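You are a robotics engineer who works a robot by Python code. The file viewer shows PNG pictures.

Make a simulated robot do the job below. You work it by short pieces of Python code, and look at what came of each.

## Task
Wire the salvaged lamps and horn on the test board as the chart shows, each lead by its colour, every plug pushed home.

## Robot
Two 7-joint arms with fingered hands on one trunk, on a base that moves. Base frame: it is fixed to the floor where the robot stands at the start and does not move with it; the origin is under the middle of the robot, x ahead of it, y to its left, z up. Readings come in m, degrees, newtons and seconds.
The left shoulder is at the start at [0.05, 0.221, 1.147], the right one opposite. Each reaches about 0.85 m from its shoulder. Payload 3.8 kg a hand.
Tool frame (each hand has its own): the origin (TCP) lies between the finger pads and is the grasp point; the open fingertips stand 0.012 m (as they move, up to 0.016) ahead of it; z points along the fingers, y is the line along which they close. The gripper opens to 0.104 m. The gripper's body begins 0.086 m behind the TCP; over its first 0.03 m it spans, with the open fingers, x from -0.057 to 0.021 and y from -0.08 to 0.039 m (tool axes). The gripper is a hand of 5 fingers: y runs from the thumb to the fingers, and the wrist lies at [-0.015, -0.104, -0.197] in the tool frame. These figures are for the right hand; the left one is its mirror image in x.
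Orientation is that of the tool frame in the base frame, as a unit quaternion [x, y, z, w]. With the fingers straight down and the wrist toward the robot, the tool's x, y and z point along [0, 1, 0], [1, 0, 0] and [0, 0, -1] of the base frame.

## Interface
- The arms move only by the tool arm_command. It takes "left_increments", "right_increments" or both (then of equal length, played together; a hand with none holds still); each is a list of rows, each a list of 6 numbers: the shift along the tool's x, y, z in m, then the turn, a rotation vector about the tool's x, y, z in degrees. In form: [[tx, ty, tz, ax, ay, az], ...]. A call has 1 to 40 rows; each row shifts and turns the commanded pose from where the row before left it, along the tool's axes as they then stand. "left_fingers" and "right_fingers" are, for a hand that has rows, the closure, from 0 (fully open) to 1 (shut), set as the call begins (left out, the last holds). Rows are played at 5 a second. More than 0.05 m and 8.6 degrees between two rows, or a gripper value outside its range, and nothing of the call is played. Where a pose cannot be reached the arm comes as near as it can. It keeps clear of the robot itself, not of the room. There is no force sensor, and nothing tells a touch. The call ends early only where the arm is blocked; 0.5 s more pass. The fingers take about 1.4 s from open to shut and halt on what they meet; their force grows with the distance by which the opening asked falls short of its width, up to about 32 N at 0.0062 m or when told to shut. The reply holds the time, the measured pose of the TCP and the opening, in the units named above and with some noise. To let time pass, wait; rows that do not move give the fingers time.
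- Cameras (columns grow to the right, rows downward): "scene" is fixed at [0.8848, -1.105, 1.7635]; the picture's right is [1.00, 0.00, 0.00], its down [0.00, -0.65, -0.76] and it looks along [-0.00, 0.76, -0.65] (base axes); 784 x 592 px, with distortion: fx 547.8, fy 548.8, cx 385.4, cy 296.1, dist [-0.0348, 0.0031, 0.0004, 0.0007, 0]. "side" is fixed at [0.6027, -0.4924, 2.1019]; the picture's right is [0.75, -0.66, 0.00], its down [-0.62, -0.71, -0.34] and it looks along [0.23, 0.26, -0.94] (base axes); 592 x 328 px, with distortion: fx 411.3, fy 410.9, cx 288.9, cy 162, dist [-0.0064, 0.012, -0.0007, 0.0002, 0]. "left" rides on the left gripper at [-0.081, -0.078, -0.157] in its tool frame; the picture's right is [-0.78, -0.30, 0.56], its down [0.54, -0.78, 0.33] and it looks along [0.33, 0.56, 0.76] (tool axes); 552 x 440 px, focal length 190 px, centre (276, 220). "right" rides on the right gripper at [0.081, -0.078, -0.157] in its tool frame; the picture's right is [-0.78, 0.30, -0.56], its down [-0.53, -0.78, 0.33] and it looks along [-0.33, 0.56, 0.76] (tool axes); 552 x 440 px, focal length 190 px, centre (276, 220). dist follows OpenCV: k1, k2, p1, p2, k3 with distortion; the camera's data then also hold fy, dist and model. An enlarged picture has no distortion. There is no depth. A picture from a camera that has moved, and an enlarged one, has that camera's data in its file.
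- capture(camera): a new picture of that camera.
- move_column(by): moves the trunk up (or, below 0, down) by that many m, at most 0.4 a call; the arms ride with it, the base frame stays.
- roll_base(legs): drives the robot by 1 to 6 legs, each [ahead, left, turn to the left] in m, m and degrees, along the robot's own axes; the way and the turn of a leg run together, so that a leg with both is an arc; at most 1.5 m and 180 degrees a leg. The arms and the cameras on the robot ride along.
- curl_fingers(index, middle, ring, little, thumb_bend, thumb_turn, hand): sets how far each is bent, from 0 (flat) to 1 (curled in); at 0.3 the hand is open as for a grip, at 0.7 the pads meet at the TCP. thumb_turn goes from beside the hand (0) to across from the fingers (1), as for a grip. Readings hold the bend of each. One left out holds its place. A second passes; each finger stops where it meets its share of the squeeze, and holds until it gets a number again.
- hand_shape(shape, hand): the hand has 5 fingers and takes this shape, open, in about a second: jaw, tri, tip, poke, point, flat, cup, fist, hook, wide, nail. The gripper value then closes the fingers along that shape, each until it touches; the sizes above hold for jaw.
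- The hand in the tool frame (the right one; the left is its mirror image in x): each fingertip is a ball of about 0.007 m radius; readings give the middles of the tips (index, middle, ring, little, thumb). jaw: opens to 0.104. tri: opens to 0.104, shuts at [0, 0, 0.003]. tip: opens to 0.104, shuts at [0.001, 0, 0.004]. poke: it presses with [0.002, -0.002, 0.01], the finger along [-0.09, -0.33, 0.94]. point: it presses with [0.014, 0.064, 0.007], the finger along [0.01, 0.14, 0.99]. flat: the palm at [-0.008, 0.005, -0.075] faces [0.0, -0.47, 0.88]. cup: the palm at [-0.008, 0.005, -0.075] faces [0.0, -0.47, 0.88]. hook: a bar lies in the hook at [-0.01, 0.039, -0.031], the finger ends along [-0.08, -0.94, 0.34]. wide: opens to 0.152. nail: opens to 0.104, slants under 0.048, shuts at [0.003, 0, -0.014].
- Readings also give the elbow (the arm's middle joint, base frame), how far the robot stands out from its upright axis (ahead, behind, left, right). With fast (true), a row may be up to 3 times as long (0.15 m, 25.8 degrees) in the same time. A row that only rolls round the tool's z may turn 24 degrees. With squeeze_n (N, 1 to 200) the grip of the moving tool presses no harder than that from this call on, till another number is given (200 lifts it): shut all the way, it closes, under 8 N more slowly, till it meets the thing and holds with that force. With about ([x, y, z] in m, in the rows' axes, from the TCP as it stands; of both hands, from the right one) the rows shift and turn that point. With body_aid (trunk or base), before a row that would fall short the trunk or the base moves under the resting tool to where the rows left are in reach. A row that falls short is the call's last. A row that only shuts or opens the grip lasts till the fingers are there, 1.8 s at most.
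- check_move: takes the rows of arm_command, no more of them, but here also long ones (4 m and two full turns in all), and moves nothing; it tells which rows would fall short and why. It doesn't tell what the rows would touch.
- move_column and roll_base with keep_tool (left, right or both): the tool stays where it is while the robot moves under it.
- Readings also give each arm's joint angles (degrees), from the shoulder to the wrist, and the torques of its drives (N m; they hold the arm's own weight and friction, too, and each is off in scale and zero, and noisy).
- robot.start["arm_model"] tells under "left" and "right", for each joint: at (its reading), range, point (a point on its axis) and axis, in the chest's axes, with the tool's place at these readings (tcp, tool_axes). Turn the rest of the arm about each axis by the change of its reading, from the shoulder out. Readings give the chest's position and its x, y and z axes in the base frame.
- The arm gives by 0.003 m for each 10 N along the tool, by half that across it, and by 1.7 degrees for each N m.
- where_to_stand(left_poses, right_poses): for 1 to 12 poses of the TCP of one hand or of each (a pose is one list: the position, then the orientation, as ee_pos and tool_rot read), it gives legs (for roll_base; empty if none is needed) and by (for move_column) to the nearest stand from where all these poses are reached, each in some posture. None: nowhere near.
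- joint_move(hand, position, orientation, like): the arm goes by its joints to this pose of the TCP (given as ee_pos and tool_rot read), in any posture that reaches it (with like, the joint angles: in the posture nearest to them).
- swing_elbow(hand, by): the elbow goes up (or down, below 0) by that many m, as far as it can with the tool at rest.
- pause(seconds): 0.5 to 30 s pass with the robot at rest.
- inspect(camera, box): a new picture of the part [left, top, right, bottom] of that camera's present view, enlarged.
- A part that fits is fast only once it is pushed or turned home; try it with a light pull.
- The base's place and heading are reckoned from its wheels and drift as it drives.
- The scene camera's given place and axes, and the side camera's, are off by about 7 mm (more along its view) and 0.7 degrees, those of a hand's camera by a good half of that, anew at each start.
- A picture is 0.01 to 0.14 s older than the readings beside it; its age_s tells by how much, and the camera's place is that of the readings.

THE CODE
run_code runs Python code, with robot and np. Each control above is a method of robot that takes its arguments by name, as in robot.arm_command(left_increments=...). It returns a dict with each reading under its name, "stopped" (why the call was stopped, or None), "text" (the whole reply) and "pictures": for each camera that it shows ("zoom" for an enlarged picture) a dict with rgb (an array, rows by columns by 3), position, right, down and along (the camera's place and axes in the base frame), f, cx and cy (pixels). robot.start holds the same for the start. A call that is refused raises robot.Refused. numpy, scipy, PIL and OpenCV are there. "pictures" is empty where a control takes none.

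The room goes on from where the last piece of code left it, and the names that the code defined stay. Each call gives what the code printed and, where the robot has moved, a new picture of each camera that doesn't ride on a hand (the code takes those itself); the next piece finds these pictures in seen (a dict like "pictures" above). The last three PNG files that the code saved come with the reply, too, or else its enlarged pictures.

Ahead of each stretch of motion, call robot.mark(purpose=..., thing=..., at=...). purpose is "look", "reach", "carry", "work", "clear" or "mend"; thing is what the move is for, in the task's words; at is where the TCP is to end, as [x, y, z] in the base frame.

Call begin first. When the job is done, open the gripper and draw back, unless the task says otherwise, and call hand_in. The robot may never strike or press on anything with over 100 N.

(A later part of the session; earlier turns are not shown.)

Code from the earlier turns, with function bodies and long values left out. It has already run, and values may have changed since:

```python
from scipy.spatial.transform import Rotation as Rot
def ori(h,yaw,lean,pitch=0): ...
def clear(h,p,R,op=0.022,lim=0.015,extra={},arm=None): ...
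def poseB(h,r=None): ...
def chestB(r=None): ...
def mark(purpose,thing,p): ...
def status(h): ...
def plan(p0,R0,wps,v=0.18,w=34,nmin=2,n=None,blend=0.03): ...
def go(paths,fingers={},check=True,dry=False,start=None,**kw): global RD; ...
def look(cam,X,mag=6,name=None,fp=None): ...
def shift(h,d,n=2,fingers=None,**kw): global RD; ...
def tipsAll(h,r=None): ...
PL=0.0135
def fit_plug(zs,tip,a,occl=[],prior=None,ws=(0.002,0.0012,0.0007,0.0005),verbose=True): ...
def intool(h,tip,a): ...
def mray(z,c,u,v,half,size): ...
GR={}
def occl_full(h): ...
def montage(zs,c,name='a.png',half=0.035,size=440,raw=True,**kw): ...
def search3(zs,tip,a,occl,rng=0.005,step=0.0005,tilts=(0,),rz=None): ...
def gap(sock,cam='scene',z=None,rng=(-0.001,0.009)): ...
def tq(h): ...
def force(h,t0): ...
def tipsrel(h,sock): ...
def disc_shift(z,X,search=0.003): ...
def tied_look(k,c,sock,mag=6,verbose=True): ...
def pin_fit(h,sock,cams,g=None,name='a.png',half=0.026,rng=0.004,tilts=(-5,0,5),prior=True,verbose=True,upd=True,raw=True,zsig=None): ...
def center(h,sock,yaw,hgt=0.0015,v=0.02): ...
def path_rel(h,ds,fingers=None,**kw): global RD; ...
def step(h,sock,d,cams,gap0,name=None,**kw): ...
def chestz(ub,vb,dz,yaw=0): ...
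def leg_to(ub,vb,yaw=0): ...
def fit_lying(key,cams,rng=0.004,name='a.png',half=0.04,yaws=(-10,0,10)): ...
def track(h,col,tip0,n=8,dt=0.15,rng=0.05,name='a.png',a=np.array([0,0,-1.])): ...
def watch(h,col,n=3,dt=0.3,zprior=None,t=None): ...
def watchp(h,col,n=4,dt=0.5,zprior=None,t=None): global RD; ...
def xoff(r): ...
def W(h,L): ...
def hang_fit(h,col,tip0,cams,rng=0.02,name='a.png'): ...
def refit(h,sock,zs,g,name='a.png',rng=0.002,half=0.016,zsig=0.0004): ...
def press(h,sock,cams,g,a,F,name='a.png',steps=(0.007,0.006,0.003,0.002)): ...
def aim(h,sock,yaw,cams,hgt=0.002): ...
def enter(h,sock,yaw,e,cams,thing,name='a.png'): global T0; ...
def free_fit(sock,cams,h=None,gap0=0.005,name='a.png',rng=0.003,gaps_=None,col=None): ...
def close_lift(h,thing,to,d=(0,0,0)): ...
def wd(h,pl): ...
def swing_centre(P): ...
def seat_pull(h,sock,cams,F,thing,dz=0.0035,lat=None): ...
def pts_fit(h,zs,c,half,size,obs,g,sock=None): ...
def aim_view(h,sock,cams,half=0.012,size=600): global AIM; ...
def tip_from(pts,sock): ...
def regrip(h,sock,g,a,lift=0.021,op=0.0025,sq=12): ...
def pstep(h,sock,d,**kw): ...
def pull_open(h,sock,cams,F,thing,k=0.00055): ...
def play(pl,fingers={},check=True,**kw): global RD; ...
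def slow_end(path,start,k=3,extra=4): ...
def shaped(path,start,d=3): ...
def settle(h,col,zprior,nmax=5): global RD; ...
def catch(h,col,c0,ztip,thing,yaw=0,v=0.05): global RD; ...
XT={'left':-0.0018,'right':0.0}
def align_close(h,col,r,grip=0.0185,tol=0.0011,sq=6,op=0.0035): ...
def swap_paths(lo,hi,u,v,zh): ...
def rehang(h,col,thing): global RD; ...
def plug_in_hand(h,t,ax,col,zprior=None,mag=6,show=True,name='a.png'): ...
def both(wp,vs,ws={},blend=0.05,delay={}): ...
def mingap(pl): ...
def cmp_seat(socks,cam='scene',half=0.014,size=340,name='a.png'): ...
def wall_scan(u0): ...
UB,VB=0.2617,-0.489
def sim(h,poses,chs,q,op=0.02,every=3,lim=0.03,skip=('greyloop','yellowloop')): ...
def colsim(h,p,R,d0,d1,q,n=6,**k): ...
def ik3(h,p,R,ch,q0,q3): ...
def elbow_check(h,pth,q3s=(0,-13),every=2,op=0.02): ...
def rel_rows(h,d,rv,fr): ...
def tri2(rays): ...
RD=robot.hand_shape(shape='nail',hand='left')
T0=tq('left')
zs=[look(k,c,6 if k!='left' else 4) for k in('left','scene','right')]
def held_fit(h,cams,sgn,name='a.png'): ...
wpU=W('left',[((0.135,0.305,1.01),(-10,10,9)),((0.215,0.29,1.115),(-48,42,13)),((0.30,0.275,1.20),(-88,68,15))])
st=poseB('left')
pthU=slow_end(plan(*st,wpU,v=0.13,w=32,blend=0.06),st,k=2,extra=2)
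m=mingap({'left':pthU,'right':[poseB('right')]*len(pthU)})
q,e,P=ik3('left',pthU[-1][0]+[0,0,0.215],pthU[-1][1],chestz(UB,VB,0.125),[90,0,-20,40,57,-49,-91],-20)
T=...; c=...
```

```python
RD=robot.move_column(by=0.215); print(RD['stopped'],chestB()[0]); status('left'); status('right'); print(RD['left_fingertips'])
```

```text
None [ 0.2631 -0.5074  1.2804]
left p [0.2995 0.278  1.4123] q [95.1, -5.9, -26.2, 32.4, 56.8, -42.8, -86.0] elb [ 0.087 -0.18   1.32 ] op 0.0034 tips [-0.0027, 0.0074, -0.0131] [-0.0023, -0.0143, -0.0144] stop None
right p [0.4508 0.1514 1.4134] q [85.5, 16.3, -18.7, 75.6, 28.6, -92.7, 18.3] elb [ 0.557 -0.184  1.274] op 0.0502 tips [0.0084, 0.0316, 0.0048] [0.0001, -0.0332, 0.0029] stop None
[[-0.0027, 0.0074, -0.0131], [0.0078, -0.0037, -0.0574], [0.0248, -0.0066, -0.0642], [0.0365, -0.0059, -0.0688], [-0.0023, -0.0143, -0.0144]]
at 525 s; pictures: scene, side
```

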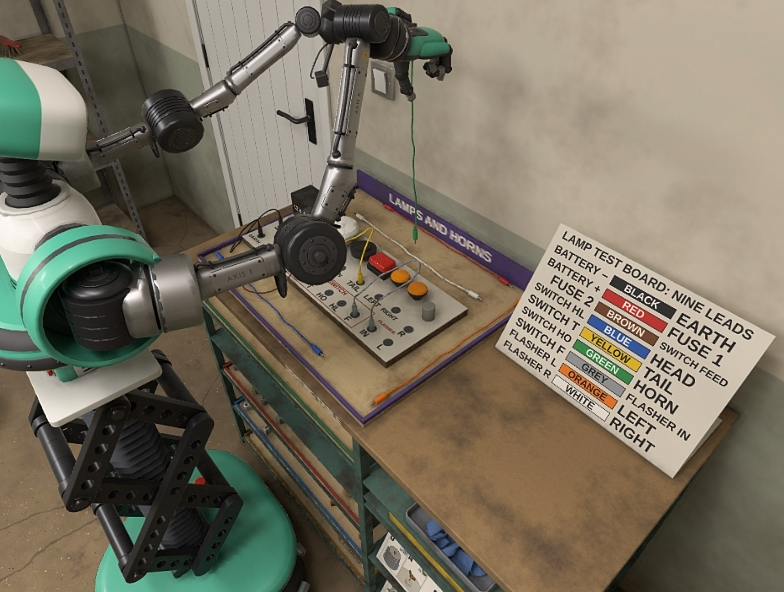

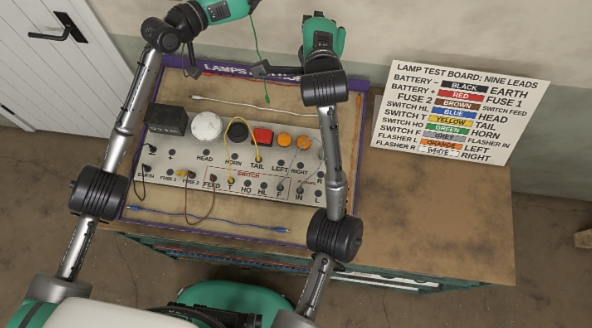

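```python
ZH=1.60
stL=poseB('left'); pL=shaped(plan(*stL,W('left',[((0.297,0.235,1.535),(-87,68,15)),((0.29,0.15,1.595),(-85,68,15)),((0.285,0.09,ZH),(-85,68,15))]),v=0.10,w=30,blend=0.06),stL)
pR=plan(*poseB('right'),W('right',[((0.445,0.11,1.27),(0,-12,8)),((0.425,0.07,ZH-0.436),(0,-14,0))]),v=0.11,w=20,blend=0.05)
n=max(len(pL),len(pR)); pl={'left':pL+[pL[-1]]*(n-len(pL)),'right':pR+[pR[-1]]*(n-len(pR))}; print(n); m=mingap(pl); print(wd('left',pL[::3])[1])
if m>0.05:
    mark('carry','green lead',pL[-1][0]); print(play(pl)); status('left'); status('right'); print(RD['left_fingertips'])
    ph,Rh=poseB('left'); hang=ph+Rh@np.array([0,-0.003,-0.014])
    ts,P=track('right','green',hang+[0.005,0,-0.47],rng=0.06); c0,S_,dd=swing_centre(P)
```

```text
20
min gap 0.110 dist [0.2, 0.2, 0.23, 0.28, 0.33, 0.39, 0.43, 0.45, 0.46, 0.46]
[0.612, 0.612, 0.615, 0.61, 0.591, 0.564, 0.547]
True
left p [0.2852 0.0886 1.6022] q [114.7, 14.4, -50.9, 68.6, 65.4, -61.8, -42.7] elb [-0.009 -0.211  1.409] op 0.0031 tips [-0.0027, 0.0074, -0.0131] [-0.0023, -0.0143, -0.0144] stop None
right p [0.4247 0.0678 1.1655] q [49.6, 20.1, -15.0, 101.2, 33.5, -101.4, 29.6] elb [ 0.579 -0.247  1.119] op 0.0502 tips [0.0084, 0.0316, 0.0048] [0.0001, -0.0332, 0.0029] stop None
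[[-0.0027, 0.0074, -0.0131], [0.0078, -0.0037, -0.0574], [0.0248, -0.0066, -0.0642], [0.0365, -0.0059, -0.0688], [-0.0023, -0.0143, -0.0144]]
taken ['position', 'right', 'down', 'along', 'f', 'cx', 'cy', 'age_s', 'cam', 'Rt', 'tcp']
[[ 0.      0.3203  0.0629  1.1364  0.999 ]
 [ 1.6152  0.3064  0.0504  1.1364  0.9193]
 [ 3.1357  0.29    0.0436  1.1364  0.9164]
 [ 4.5289  0.2821  0.0447  1.1364  0.908 ]
 [ 6.1558  0.2882  0.0536  1.1364  0.8398]
 [ 7.7834  0.3071  0.0636  1.1364  0.9154]
 [ 9.3895  0.3246  0.0704  1.1364  0.9791]
 [11.0671  0.331   0.0697  1.1364  0.8771]]
centre [0.3061 0.0573] amp [0.027 0.005] dir 29 rms 0.0013
at 530 s; pictures: scene, side, a.png
```

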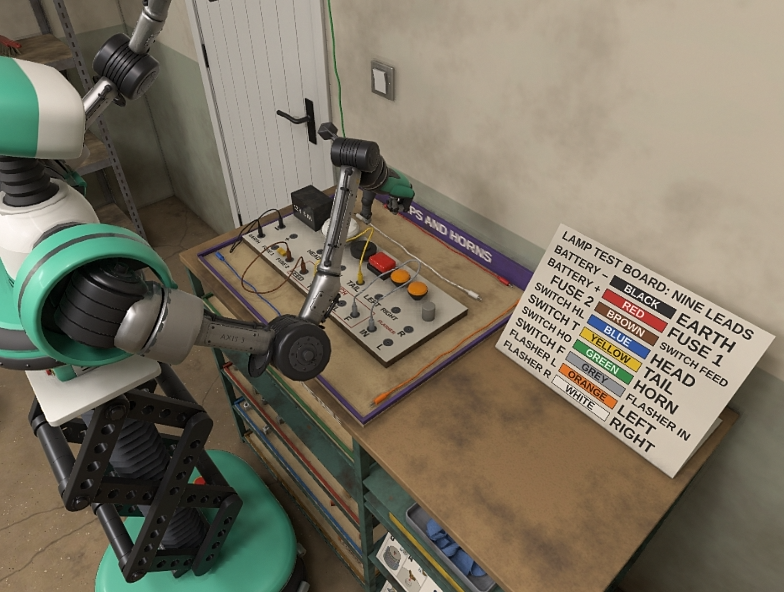

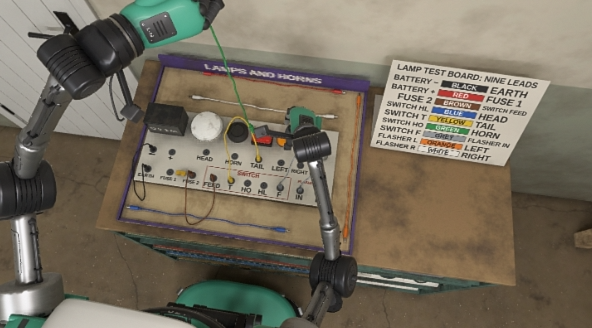

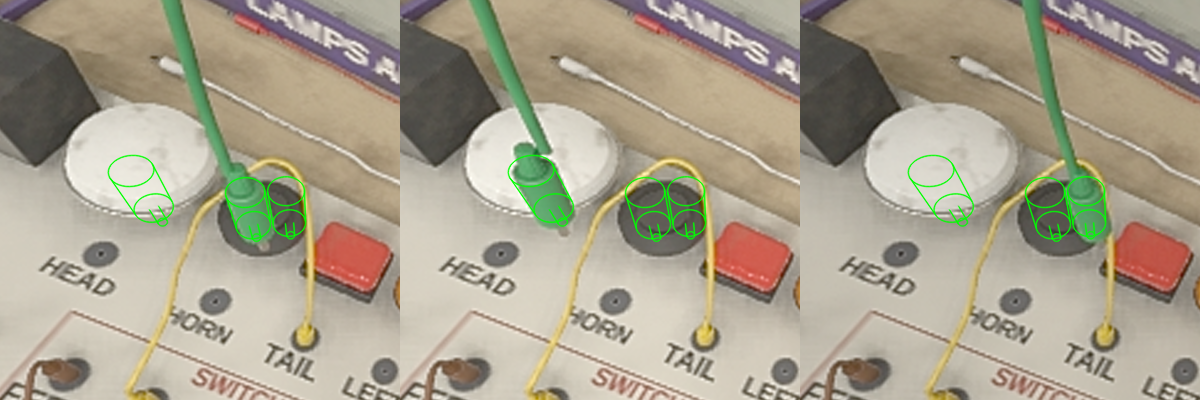

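```python
ch=np.r_[c0,1.15]; zs=[look('right',ch,3),look('side',ch,6)]
montage(zs,ch,half=0.06,size=600,raw=False)
```

```text
at 533 s; pictures: a.png
```

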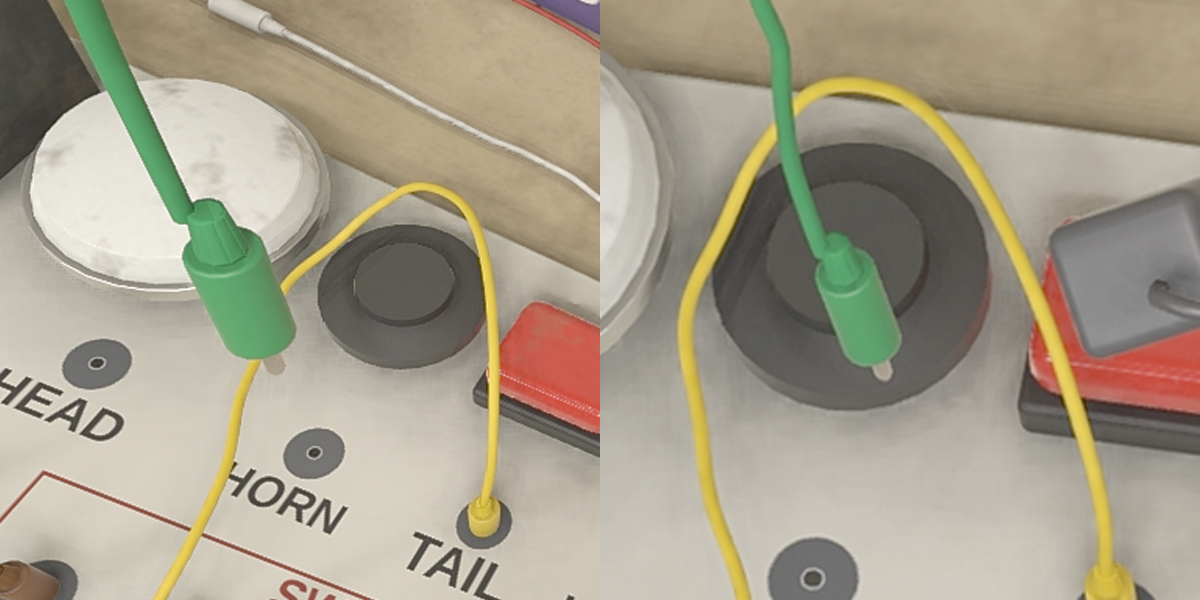

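```python
X,e=tri2([mray(zs[0],ch,276,366,0.06,600),mray(zs[1],ch,283,373,0.06,600)]); print(X.round(4),e)
t1,a1=fit_plug(zs,X-[0,0,0.0015],np.array([0.05,0,-1.]),ws=(0.003,0.002,0.001,0.0005)); print(t1.round(4),a1.round(3))
t2,a2=fit_plug(zs[:1],t1,a1,ws=(0.001,0.0007,0.0005,0.0005)); print(t2.round(4),a2.round(3))
montage(zs,ch,half=0.06,size=600,raw=False,plugs=[(t1,a1)])
```

```text
[0.3018 0.0496 1.1284] [np.float64(0.4), np.float64(0.4)]
fit n [35, 42] inl 0.90
[0.3035 0.0479 1.1299] [ 0.152 -0.155 -0.976]
fit n [43] inl 1.00
[0.3061 0.0464 1.1361] [ 0.124 -0.129 -0.984]
at 533 s; pictures: a.png
```

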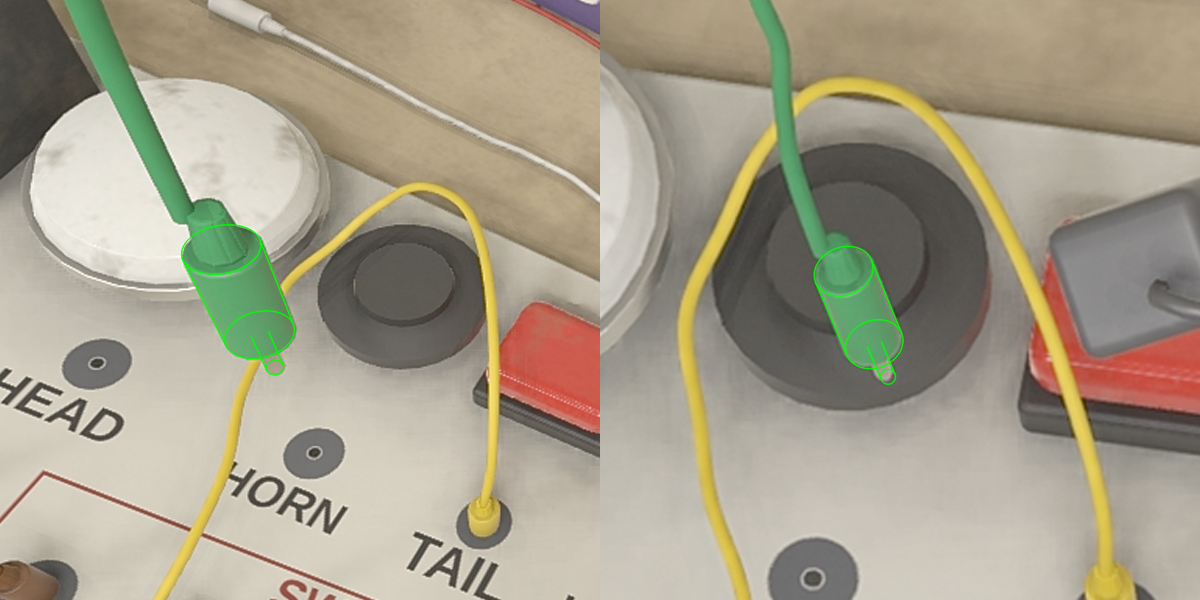

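```python
r=catch('right','green',np.array([0.3045,0.0585]),1.133,'green lead hanging plug')
```

```text
right p [0.3017 0.0557 1.169 ] q [56.7, 13.5, -31.7, 100.2, 30.3, -100.5, 45.0] elb [ 0.537 -0.22   1.137] op 0.0266 tips [0.0086, 0.0185, 0.0033] [0.0006, -0.0209, 0.0029] stop None
fit n [38] inl 0.93
coarse 0.87 right tip [-10.5  -3.8  30.2] axis [-0.355 -0.101  0.929] tilt 21.7 at tips xy [-0.3 -0.9] grip from front 15.2 | board tip [0.3047 0.052  1.1371] axis [ 0.123 -0.097 -0.988]
fit n [33] inl 0.80
coarse 0.90 right tip [-3.1 -9.  21.6] axis [-0.369 -0.034  0.929] tilt 21.8 at tips xy [ 4.1 -8.3] grip from front 6.0 | board tip [0.2996 0.0468 1.1472] axis [ 0.137 -0.029 -0.99 ]
fit n [36] inl 0.91
coarse 0.88 right tip [-5.7 -5.5 28.8] axis [-0.355 -0.084  0.931] tilt 21.4 at tips xy [ 3.9 -3.2] grip from front 13.7 | board tip [0.3004 0.0503 1.1396] axis [ 0.122 -0.079 -0.989]
fit n [37] inl 0.93
coarse 0.87 right tip [-12.7  -4.6  27.6] axis [-0.355 -0.087  0.931] tilt 21.4 at tips xy [-3.5 -2.4] grip from front 12.3 | board tip [0.3074 0.0512 1.1392] axis [ 0.122 -0.082 -0.989]
fit n [33] inl 0.93
coarse 0.89 right tip [-8.8 -4.3 29.9] axis [-0.347 -0.083  0.934] tilt 20.9 at tips xy [ 1.  -1.9] grip from front 14.8 | board tip [0.3031 0.0516 1.1378] axis [ 0.114 -0.079 -0.99 ]
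at 547 s; pictures: scene, side, a.png
```

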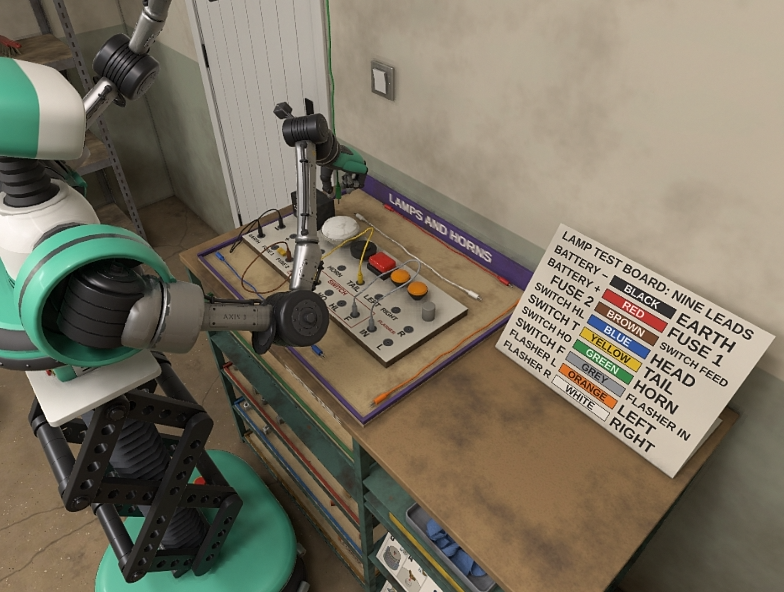

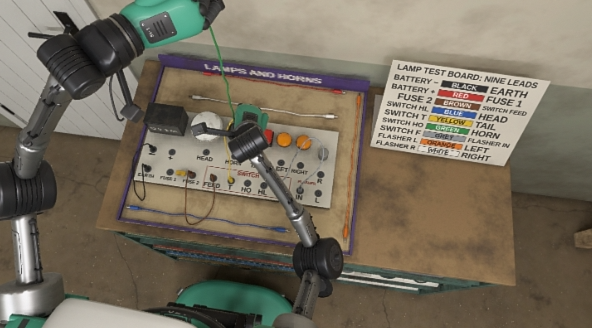

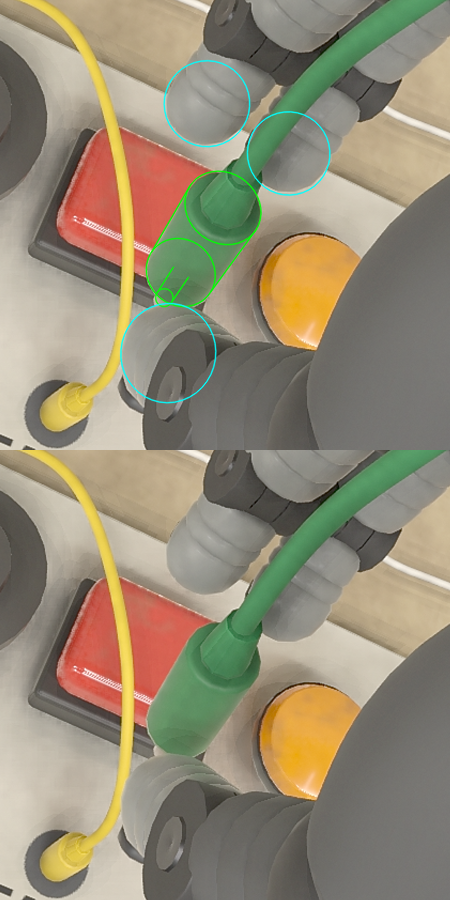

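```python
def two_view(h,t,ax,cams,name='a.png',rng=0.005):
    p,R=poseB(h); tip,a=p+R@t,R@ax; c=tip-a*0.026; zs=[look(k,c,6) for k in cams]
    T=tipsAll(h); OC=[np.r_[T[0],.0068],np.r_[T[1],.0068],np.r_[T[4],.008]]
    tip,a,sc=search3(zs,tip,a,OC,rng,tilts=(-4,0,4)); tip,a=fit_plug(zs,tip,a,occl=OC,ws=(0.001,0.0007,0.0005))
    if name: montage(zs,c,name=name,half=0.04,size=450,plugs=[(tip,a)],balls=[T[0],T[1],T[4]])
    return (tip,a)+intool(h,tip,a)
RD=robot.pause(seconds=2.0)
r=two_view('right',np.array([-0.009,-0.004,0.031]),r[3],['right','scene'])
```

```text
fit n [42, 43] inl 0.93
right tip [-10.7  -1.3  31.5] axis [-0.346 -0.107  0.932] tilt 21.2 at tips xy [-0.3  2. ] grip from front 16.6 | board tip [0.3045 0.0546 1.1358] axis [ 0.113 -0.102 -0.988]
at 551 s; pictures: scene, side, a.png
```

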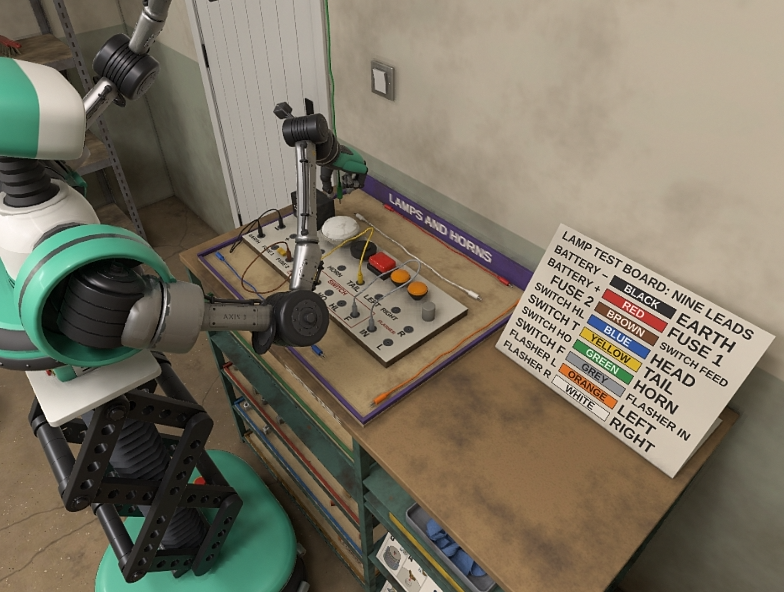

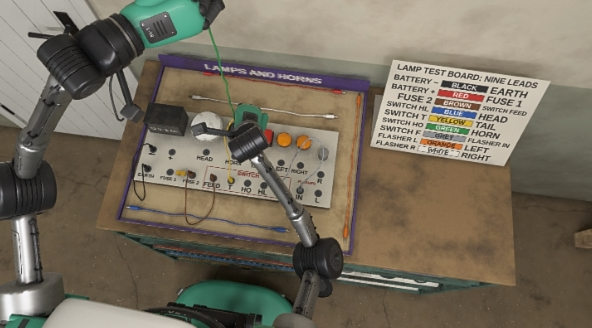

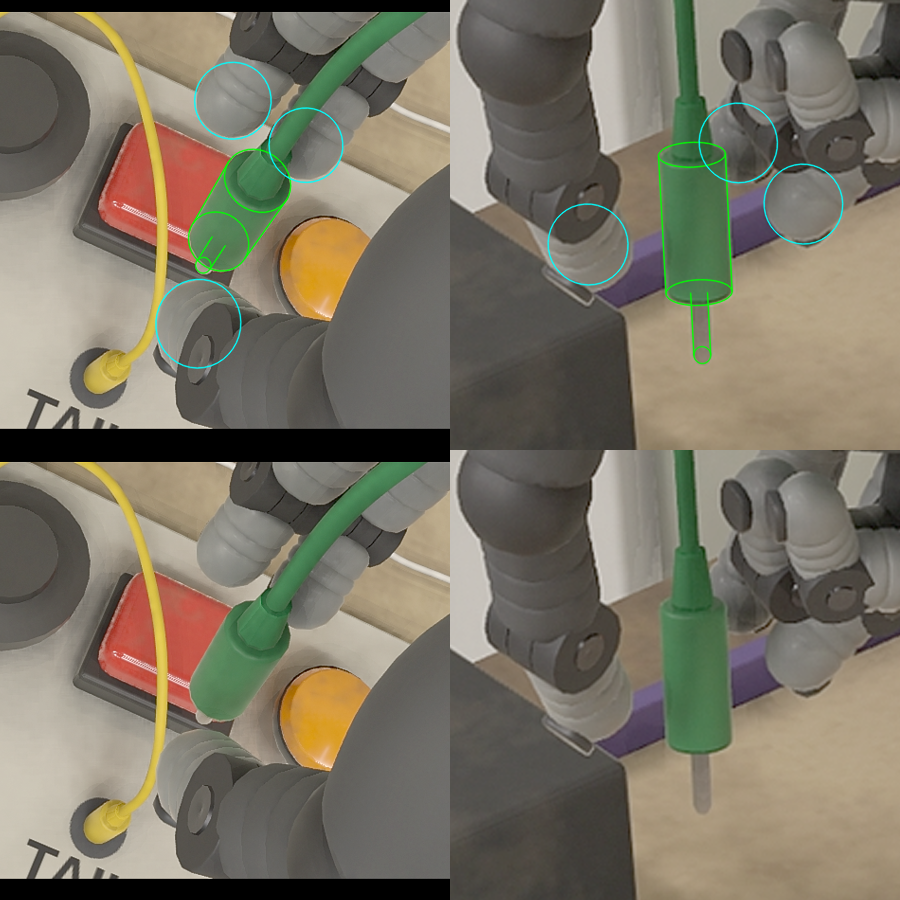

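```python
rows=rel_rows('right',[0.0004,0,0.0018],Rot.from_matrix(poseB('right')[1].T@ori('right',0,-7)).as_rotvec(degrees=True),[0.3,0.4,0.3])
RD=robot.arm_command(right_increments=rows); RD=robot.pause(seconds=1.0)
p,R=poseB('right'); r=two_view('right',R.T@(r[0]-p),R.T@r[1],['right','scene'],name='b.png')
ex=xoff(r)-XT['right']; print(ex)
if abs(ex)<0.002: print(align_close('right','green',r,tol=0.002,grip=(r[2][2]-0.0035)/r[3][2]-PL))
```

```text
fit n [9, 35] inl 0.98
right tip [-1.7 -5.3 29.7] axis [-0.172 -0.065  0.983] tilt 10.6 at tips xy [ 2.9 -3.5] grip from front 13.2 | board tip [0.2999 0.0511 1.1404] axis [ 0.047 -0.067 -0.997]
0.00242768806995254
at 553 s; pictures: scene, side, b.png
```

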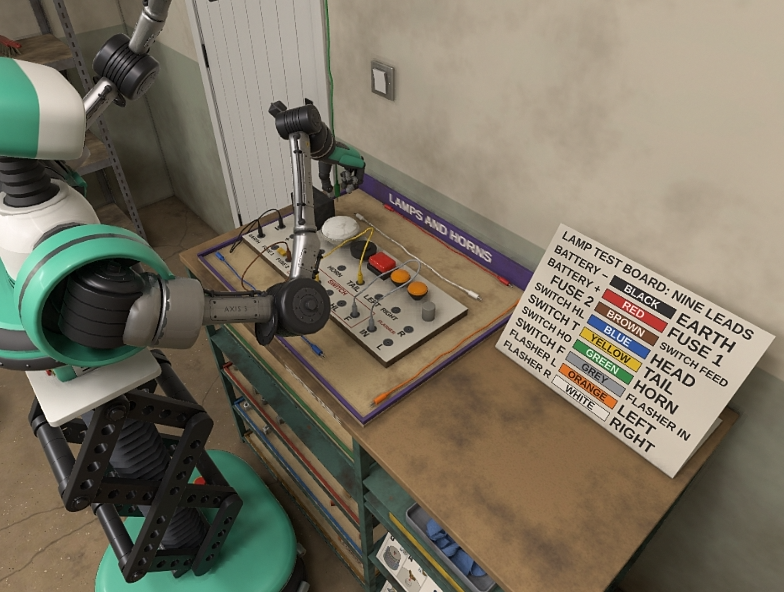

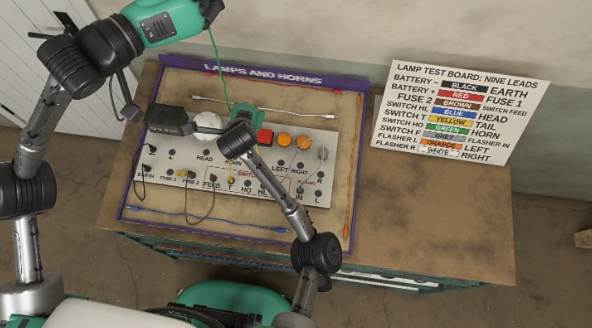

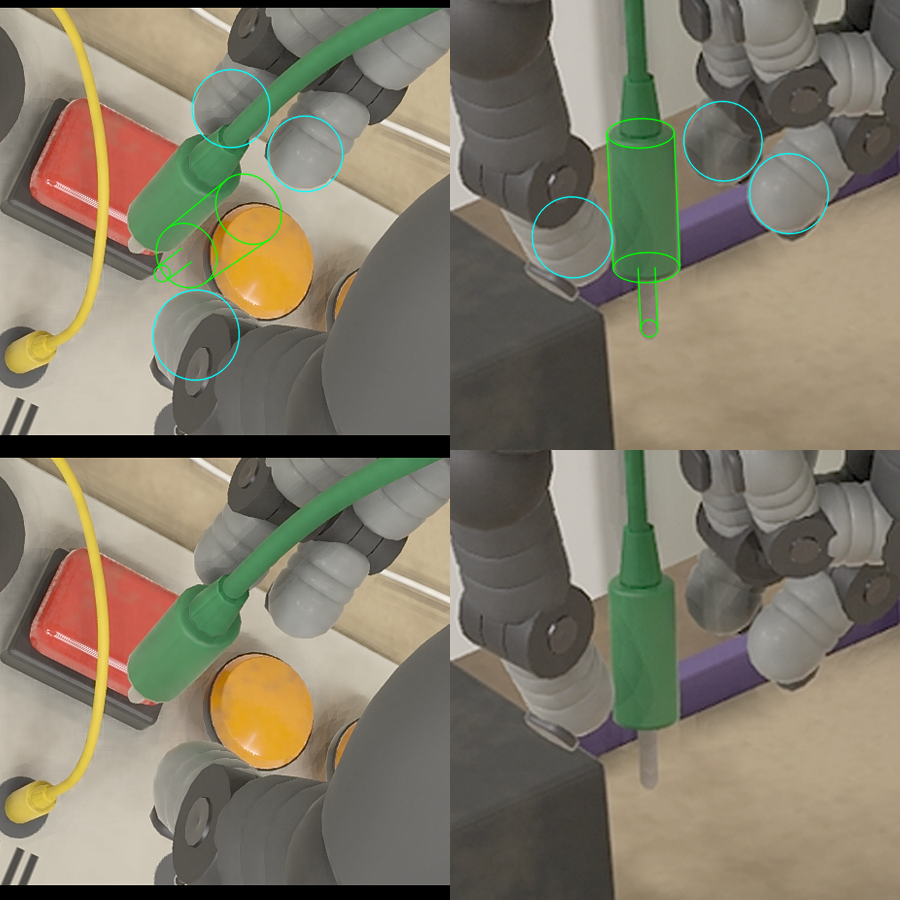

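```python
mark('mend','green lead hanging plug',poseB('right')[0])
rows=rel_rows('right',[0,0,0],Rot.from_matrix(poseB('right')[1].T@ori('right',0,-13.5)).as_rotvec(degrees=True),[0.2,0.2,0.2,0.15,0.15,0.1])
RD=robot.arm_command(right_increments=rows); out=[]
for i in range(4):
    RD=robot.pause(seconds=0.5 if i else 1.5); r=plug_in_hand('right',np.array([-0.009,-0.002,0.033]),np.array([-0.34,-0.1,0.93]),'green',zprior=1.1345,show=(i==3)); out.append(xoff(r))
print(np.round(out,4))
```

```text
fit n [38] inl 0.89
coarse 0.99 right tip [-11.   -1.6  26.6] axis [-0.362 -0.004  0.932] tilt 21.2 at tips xy [-2.1 -1.5] grip from front 11.3 | board tip [0.3065 0.0531 1.142 ] axis [ 0.136 -0.006 -0.991]
fit n [43] inl 0.94
coarse 0.98 right tip [-12.3   2.9  30.9] axis [-0.351 -0.091  0.932] tilt 21.3 at tips xy [-1.9  5.5] grip from front 15.9 | board tip [0.3068 0.0576 1.1375] axis [ 0.127 -0.093 -0.988]
fit n [43] inl 0.92
coarse 1.00 right tip [-12.1   0.4  31.2] axis [-0.345 -0.101  0.933] tilt 21.1 at tips xy [-1.9  3.4] grip from front 16.2 | board tip [0.3065 0.0551 1.1372] axis [ 0.121 -0.104 -0.987]
fit n [44] inl 0.88
coarse 1.00 right tip [-11.9   0.4  31.3] axis [-0.343 -0.106  0.933] tilt 21.1 at tips xy [-1.7  3.5] grip from front 16.2 | board tip [0.3063 0.0551 1.1372] axis [ 0.119 -0.108 -0.987]
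[-0.0021 -0.0019 -0.0019 -0.0017]
at 559 s; pictures: scene, side, a.png
```

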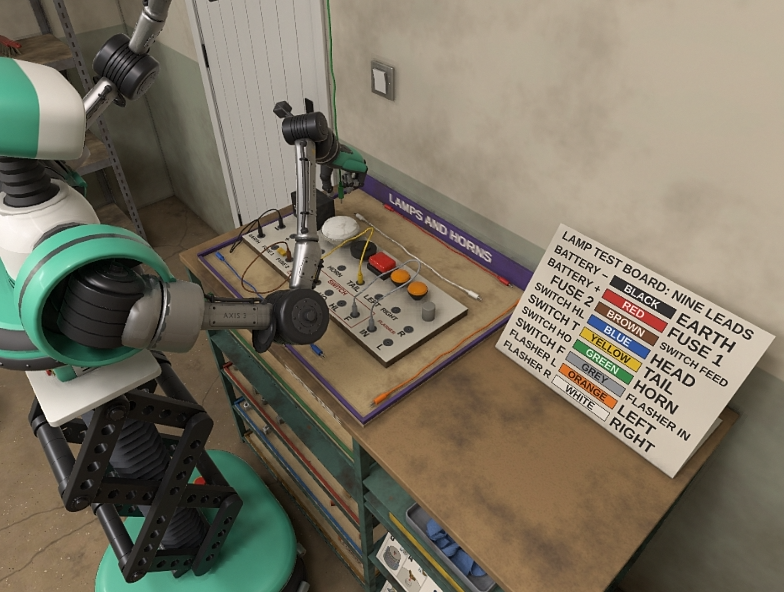

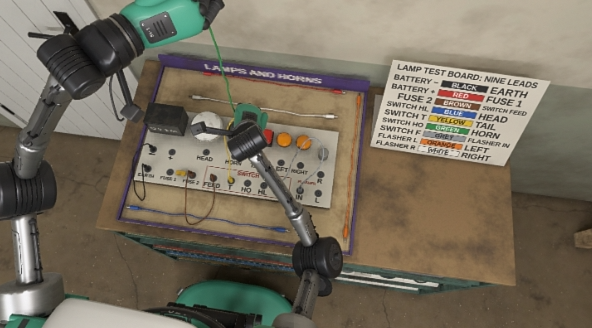

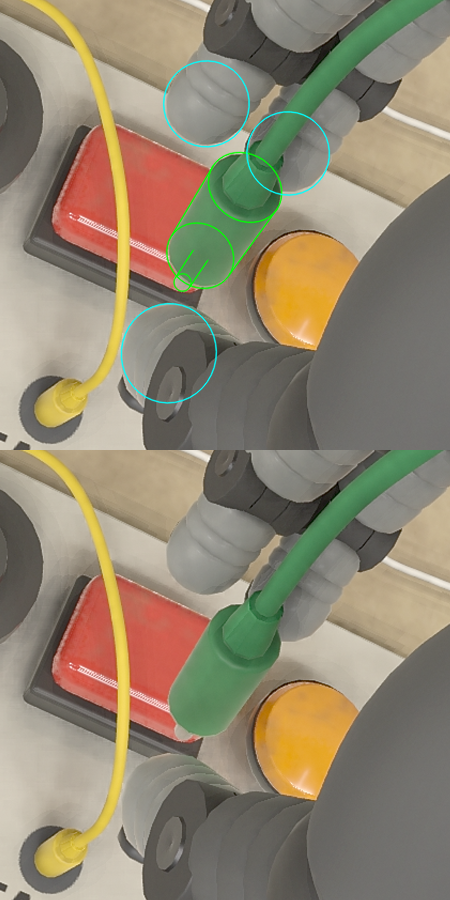

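```python
mark('reach','green lead hanging plug',poseB('right')[0]+[0.0025,0,0.001])
shift('right',[0.0026,0.0005,0.001],n=2)
r=plug_in_hand('right',np.array([-0.010,-0.001,0.033]),r[3],'green',zprior=1.1345,name='b.png'); ex=xoff(r)-XT['right']
if abs(ex)<0.0016: print(align_close('right','green',r,tol=0.0017,grip=(r[2][2]-0.0035)/r[3][2]-PL))
```

```text
fit n [45] inl 0.92
coarse 0.98 right tip [-9.9  1.  33.9] axis [-0.336 -0.111  0.935] tilt 20.7 at tips xy [1.1 4.6] grip from front 19.0 | board tip [0.3061 0.0563 1.1352] axis [ 0.112 -0.111 -0.988]
0.0032 [[0.008, 0.008, 0.0037], [-0.0087, 0.0073, 0.0032], [-0.0242, -0.0069, -0.06], [-0.0358, -0.008, -0.0647], [0.0, -0.0132, 0.0032]]
True
at 561 s; pictures: scene, side, b.png, a.png
```

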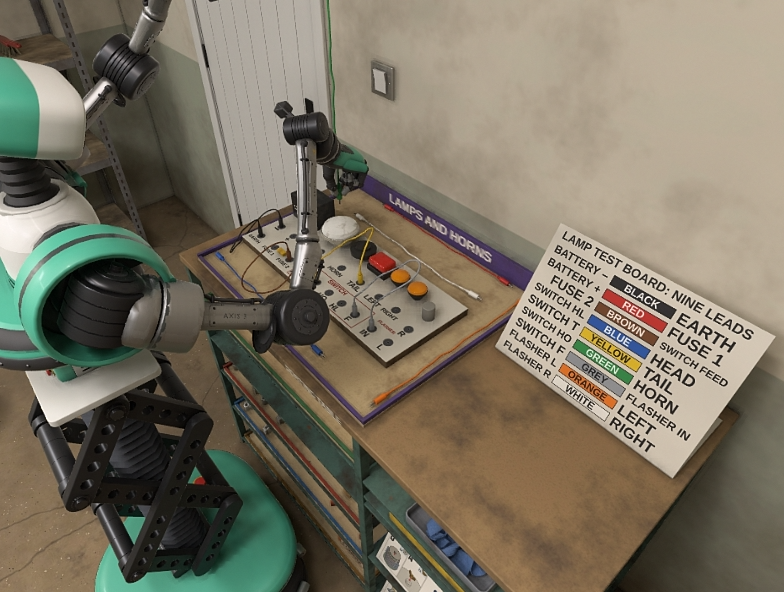

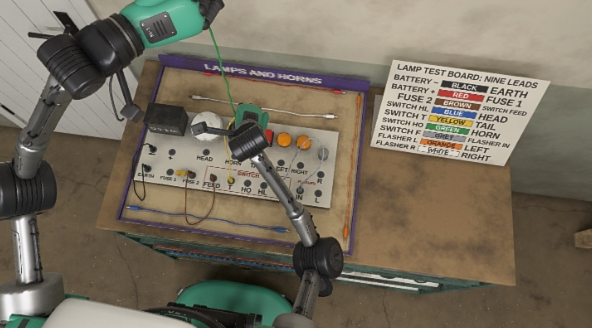

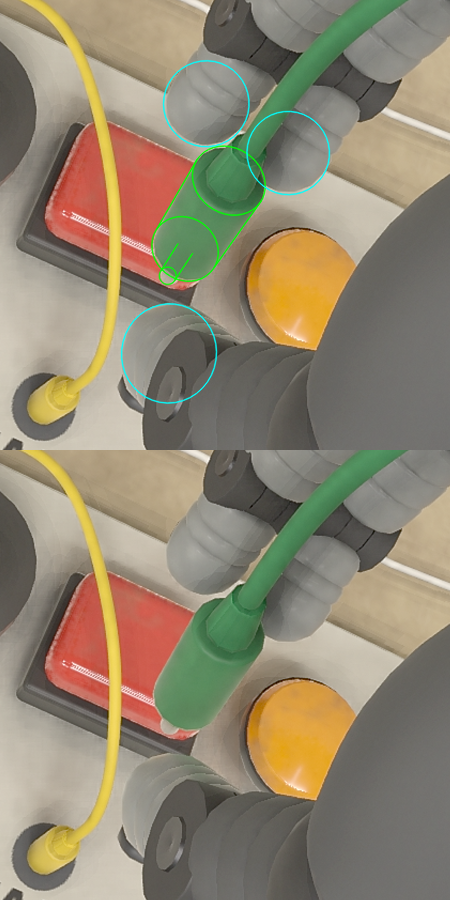

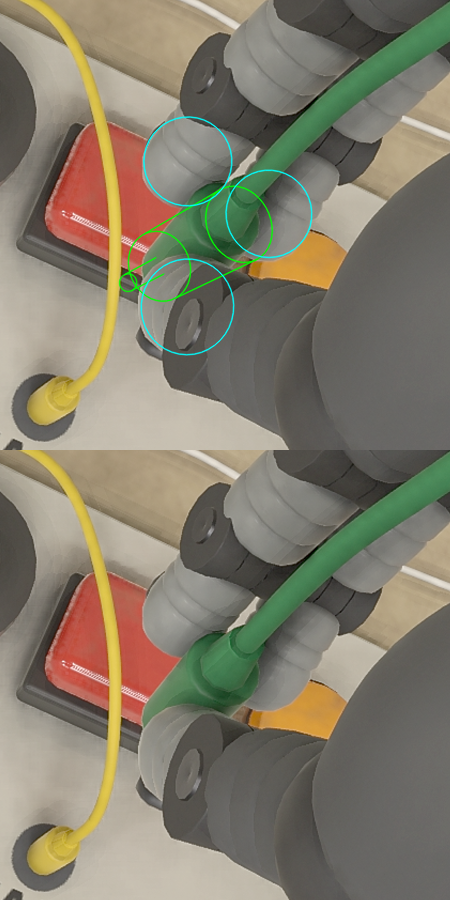

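```python
r=two_view('right',np.array([-0.008,-0.003,0.0345]),np.array([-0.28,-0.08,0.955]),['right','scene'],rng=0.003); GR['right']=(r[2],r[3])
def swap_nail(lo,hi,u,v,zh):
    wp=swap_paths(lo,hi,u,v,zh); s=1 if hi=='left' else -1
    p,R=wp[hi][-1]; wp[hi][-1]=(p+[s*0.017,0,-0.010],R); return wp
def cable_dist(pl,hi,lo):
    out=[]
    for (a,Ra),(b,Rb) in zip(pl[hi],pl[lo]):
        s=1 if hi=='right' else -1
        ta=a+Ra@np.array([s*0.026,-0.003,-0.014]); tb=b+Rb@(GR[lo][0]-GR[lo][1]*0.0495); out.append(round(float(np.linalg.norm(ta-tb)),3))
    print('tail to tail',out)
wp=swap_nail('right','left',0.28,0.06,1.55); pl=go(wp,v=.16,w=34,blend=.06,dry=True); mingap(pl); cable_dist(pl,'left','right')
print(wd('left',pl['left'][::3])[1],wd('right',pl['right'][::3])[1])
```

```text
fit n [20, 34] inl 0.98
right tip [-8.6 -2.6 33.7] axis [-0.286 -0.048  0.957] tilt 16.9 at tips xy [ 0.5 -1.1] grip from front 18.0 | board tip [0.3049 0.0529 1.1355] axis [ 0.057 -0.051 -0.997]
CHECK 26 every row is in reach
left 
min gap 0.126 dist [0.43, 0.4, 0.37, 0.35, 0.33, 0.32, 0.34, 0.32, 0.32, 0.33, 0.34, 0.36, 0.39]
tail to tail [0.394, 0.381, 0.363, 0.346, 0.336, 0.328, 0.319, 0.306, 0.295, 0.289, 0.29, 0.296, 0.302, 0.3, 0.291, 0.286, 0.287, 0.294, 0.304, 0.307, 0.306, 0.312, 0.328, 0.347, 0.361, 0.367]
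[0.546, 0.529, 0.522, 0.525, 0.533, 0.509, 0.474, 0.443, 0.433] [0.447, 0.455, 0.463, 0.462, 0.462, 0.464, 0.475, 0.492, 0.513]
at 561 s; pictures: scene, side, a.png
```

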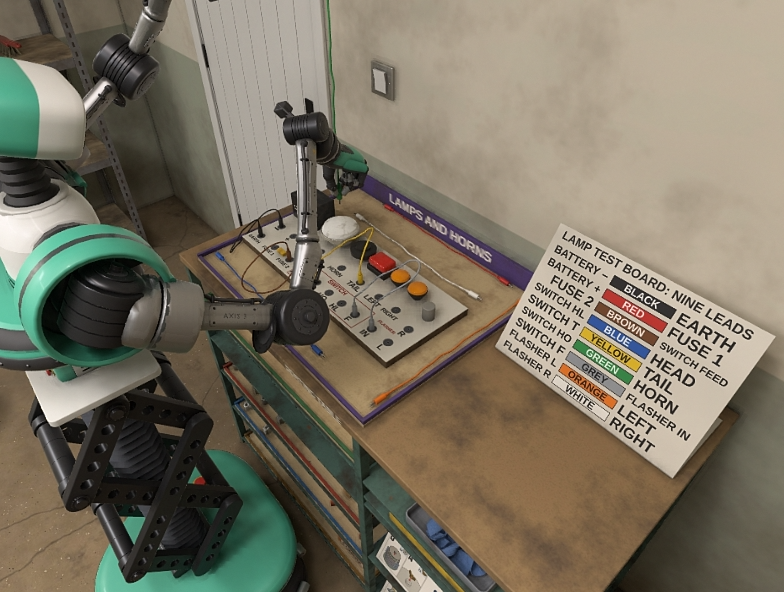

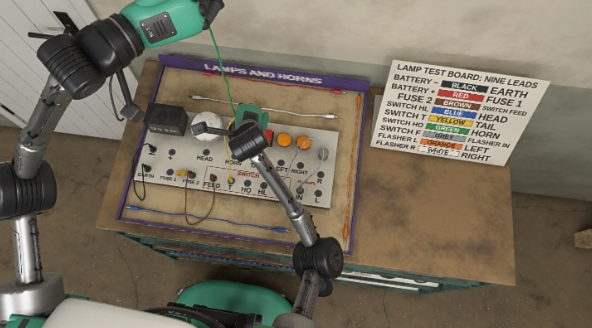

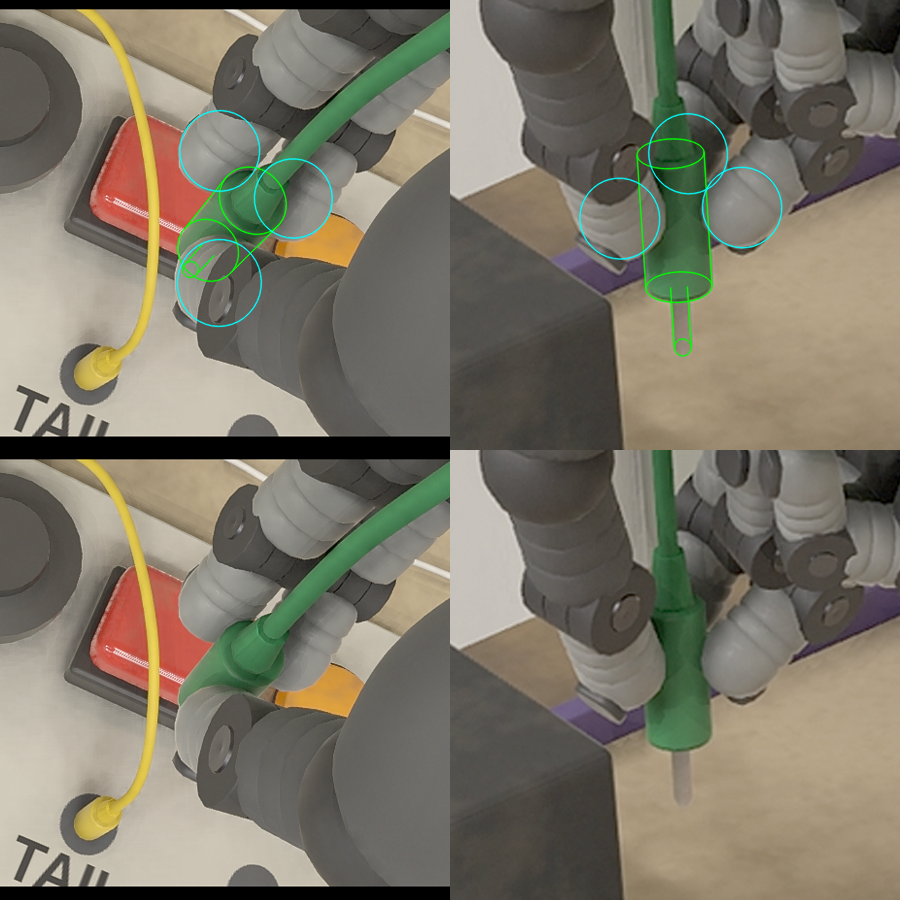

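```python
mark('carry','green lead: turn it end for end',wp['right'][-1][0])
print(go(wp,v=.16,w=34,blend=.06)); status('left'); status('right'); print(RD['left_fingertips'],RD['right_fingertips'])
p,R=poseB('left'); c=p+R@np.array([0,0,-0.014]); zs=[look(k,c,6 if k!='left' else 3.5) for k in('left','scene','side')]; montage(zs,c,half=0.06,size=460,raw=False)
```

```text
True
left p [0.2945 0.0586 1.1555] q [51.0, 33.0, -44.7, 103.2, 57.4, -49.3, 71.6] elb [-0.103 -0.26   1.132] op 0.0028 tips [-0.0039, 0.0072, -0.0128] [-0.0039, -0.013, -0.0148] stop None
right p [0.2703 0.1124 1.5514] q [95.7, 12.2, -34.2, 80.3, 48.4, -65.7, -49.4] elb [ 0.532 -0.187  1.326] op 0.0031 tips [0.0099, 0.0078, 0.0056] [0.0, -0.0132, 0.0032] stop None
[[-0.0039, 0.0072, -0.0128], [0.0078, -0.0037, -0.0574], [0.0253, -0.0048, -0.0641], [0.0365, -0.0059, -0.0688], [-0.0039, -0.013, -0.0148]] [[0.0099, 0.0078, 0.0056], [-0.0093, 0.0056, 0.0039], [-0.0244, -0.0062, -0.0576], [-0.036, -0.0078, -0.0634], [0.0, -0.0132, 0.0032]]
at 567 s; pictures: scene, side, a.png
```

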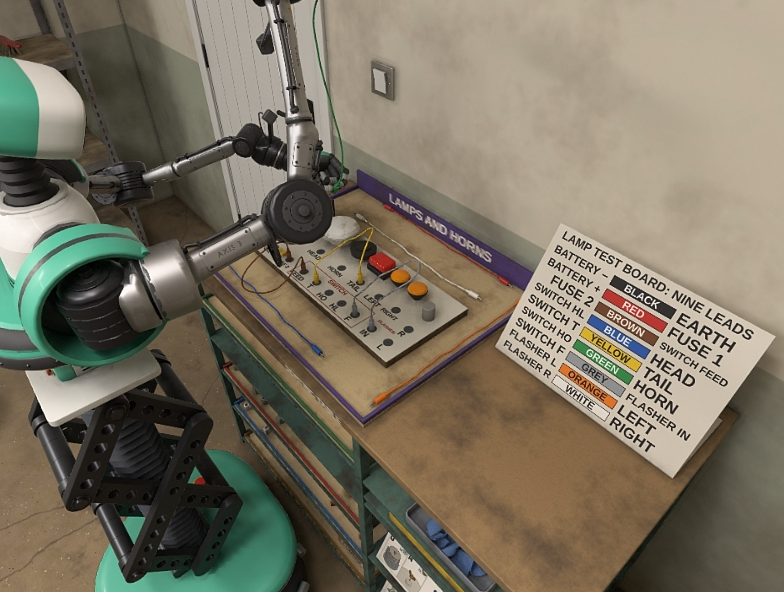

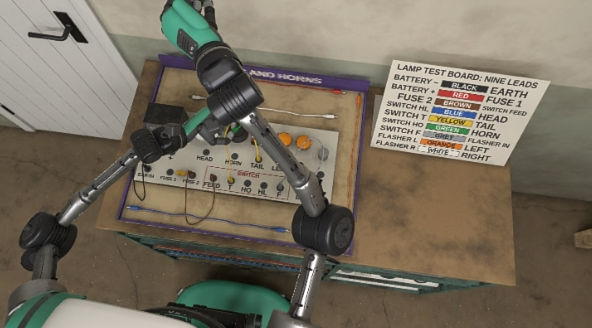

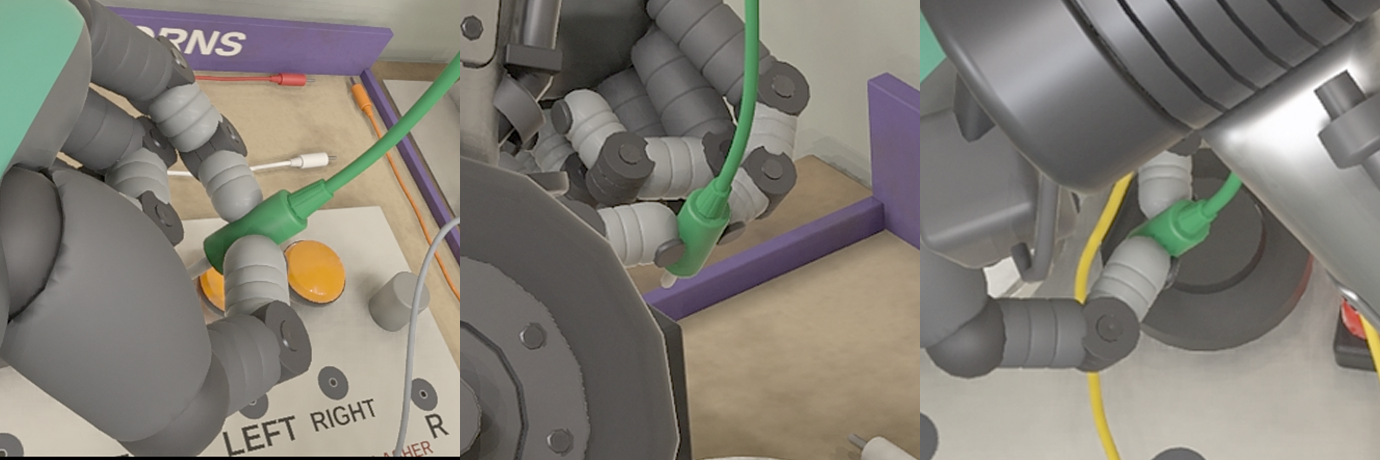

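```python
mark('clear','green lead plug: let it hang',poseB('left')[0])
RD=robot.hand_shape(shape='tri',hand='left'); print(RD['left_fingertips'])
ph=poseB('right')[0]
ts,P=track('left','green',ph+[0.012,-0.05,-0.43],rng=0.04,n=7); c0,S_,dd=swing_centre(P)
```

```text
[[-0.0078, 0.0569, 0.0039], [0.0094, 0.0502, 0.0042], [0.025, -0.0059, -0.058], [0.0359, -0.0093, -0.0631], [-0.0015, -0.0578, 0.0021]]
taken ['position', 'right', 'down', 'along', 'f', 'cx', 'cy', 'age_s', 'cam', 'Rt', 'tcp']
[[ 0.      0.3071  0.1033  1.1216  0.3151]
 [ 2.0759  0.3082  0.0987  1.1216  0.2704]
 [ 4.078   0.3114  0.1001  1.1216  0.2711]
 [ 5.899   0.2832  0.0662  1.1216  0.3527]
 [ 7.7474  0.2771  0.0726  1.1216  0.2406]
 [10.0204  0.3035  0.104   1.1216  0.2447]
 [11.7707  0.301   0.104   1.1216  0.2806]]
centre [0.2963 0.0886] amp [0.024 0.004] dir 53 rms 0.0091
at 569 s; pictures: scene, side, a.png
```

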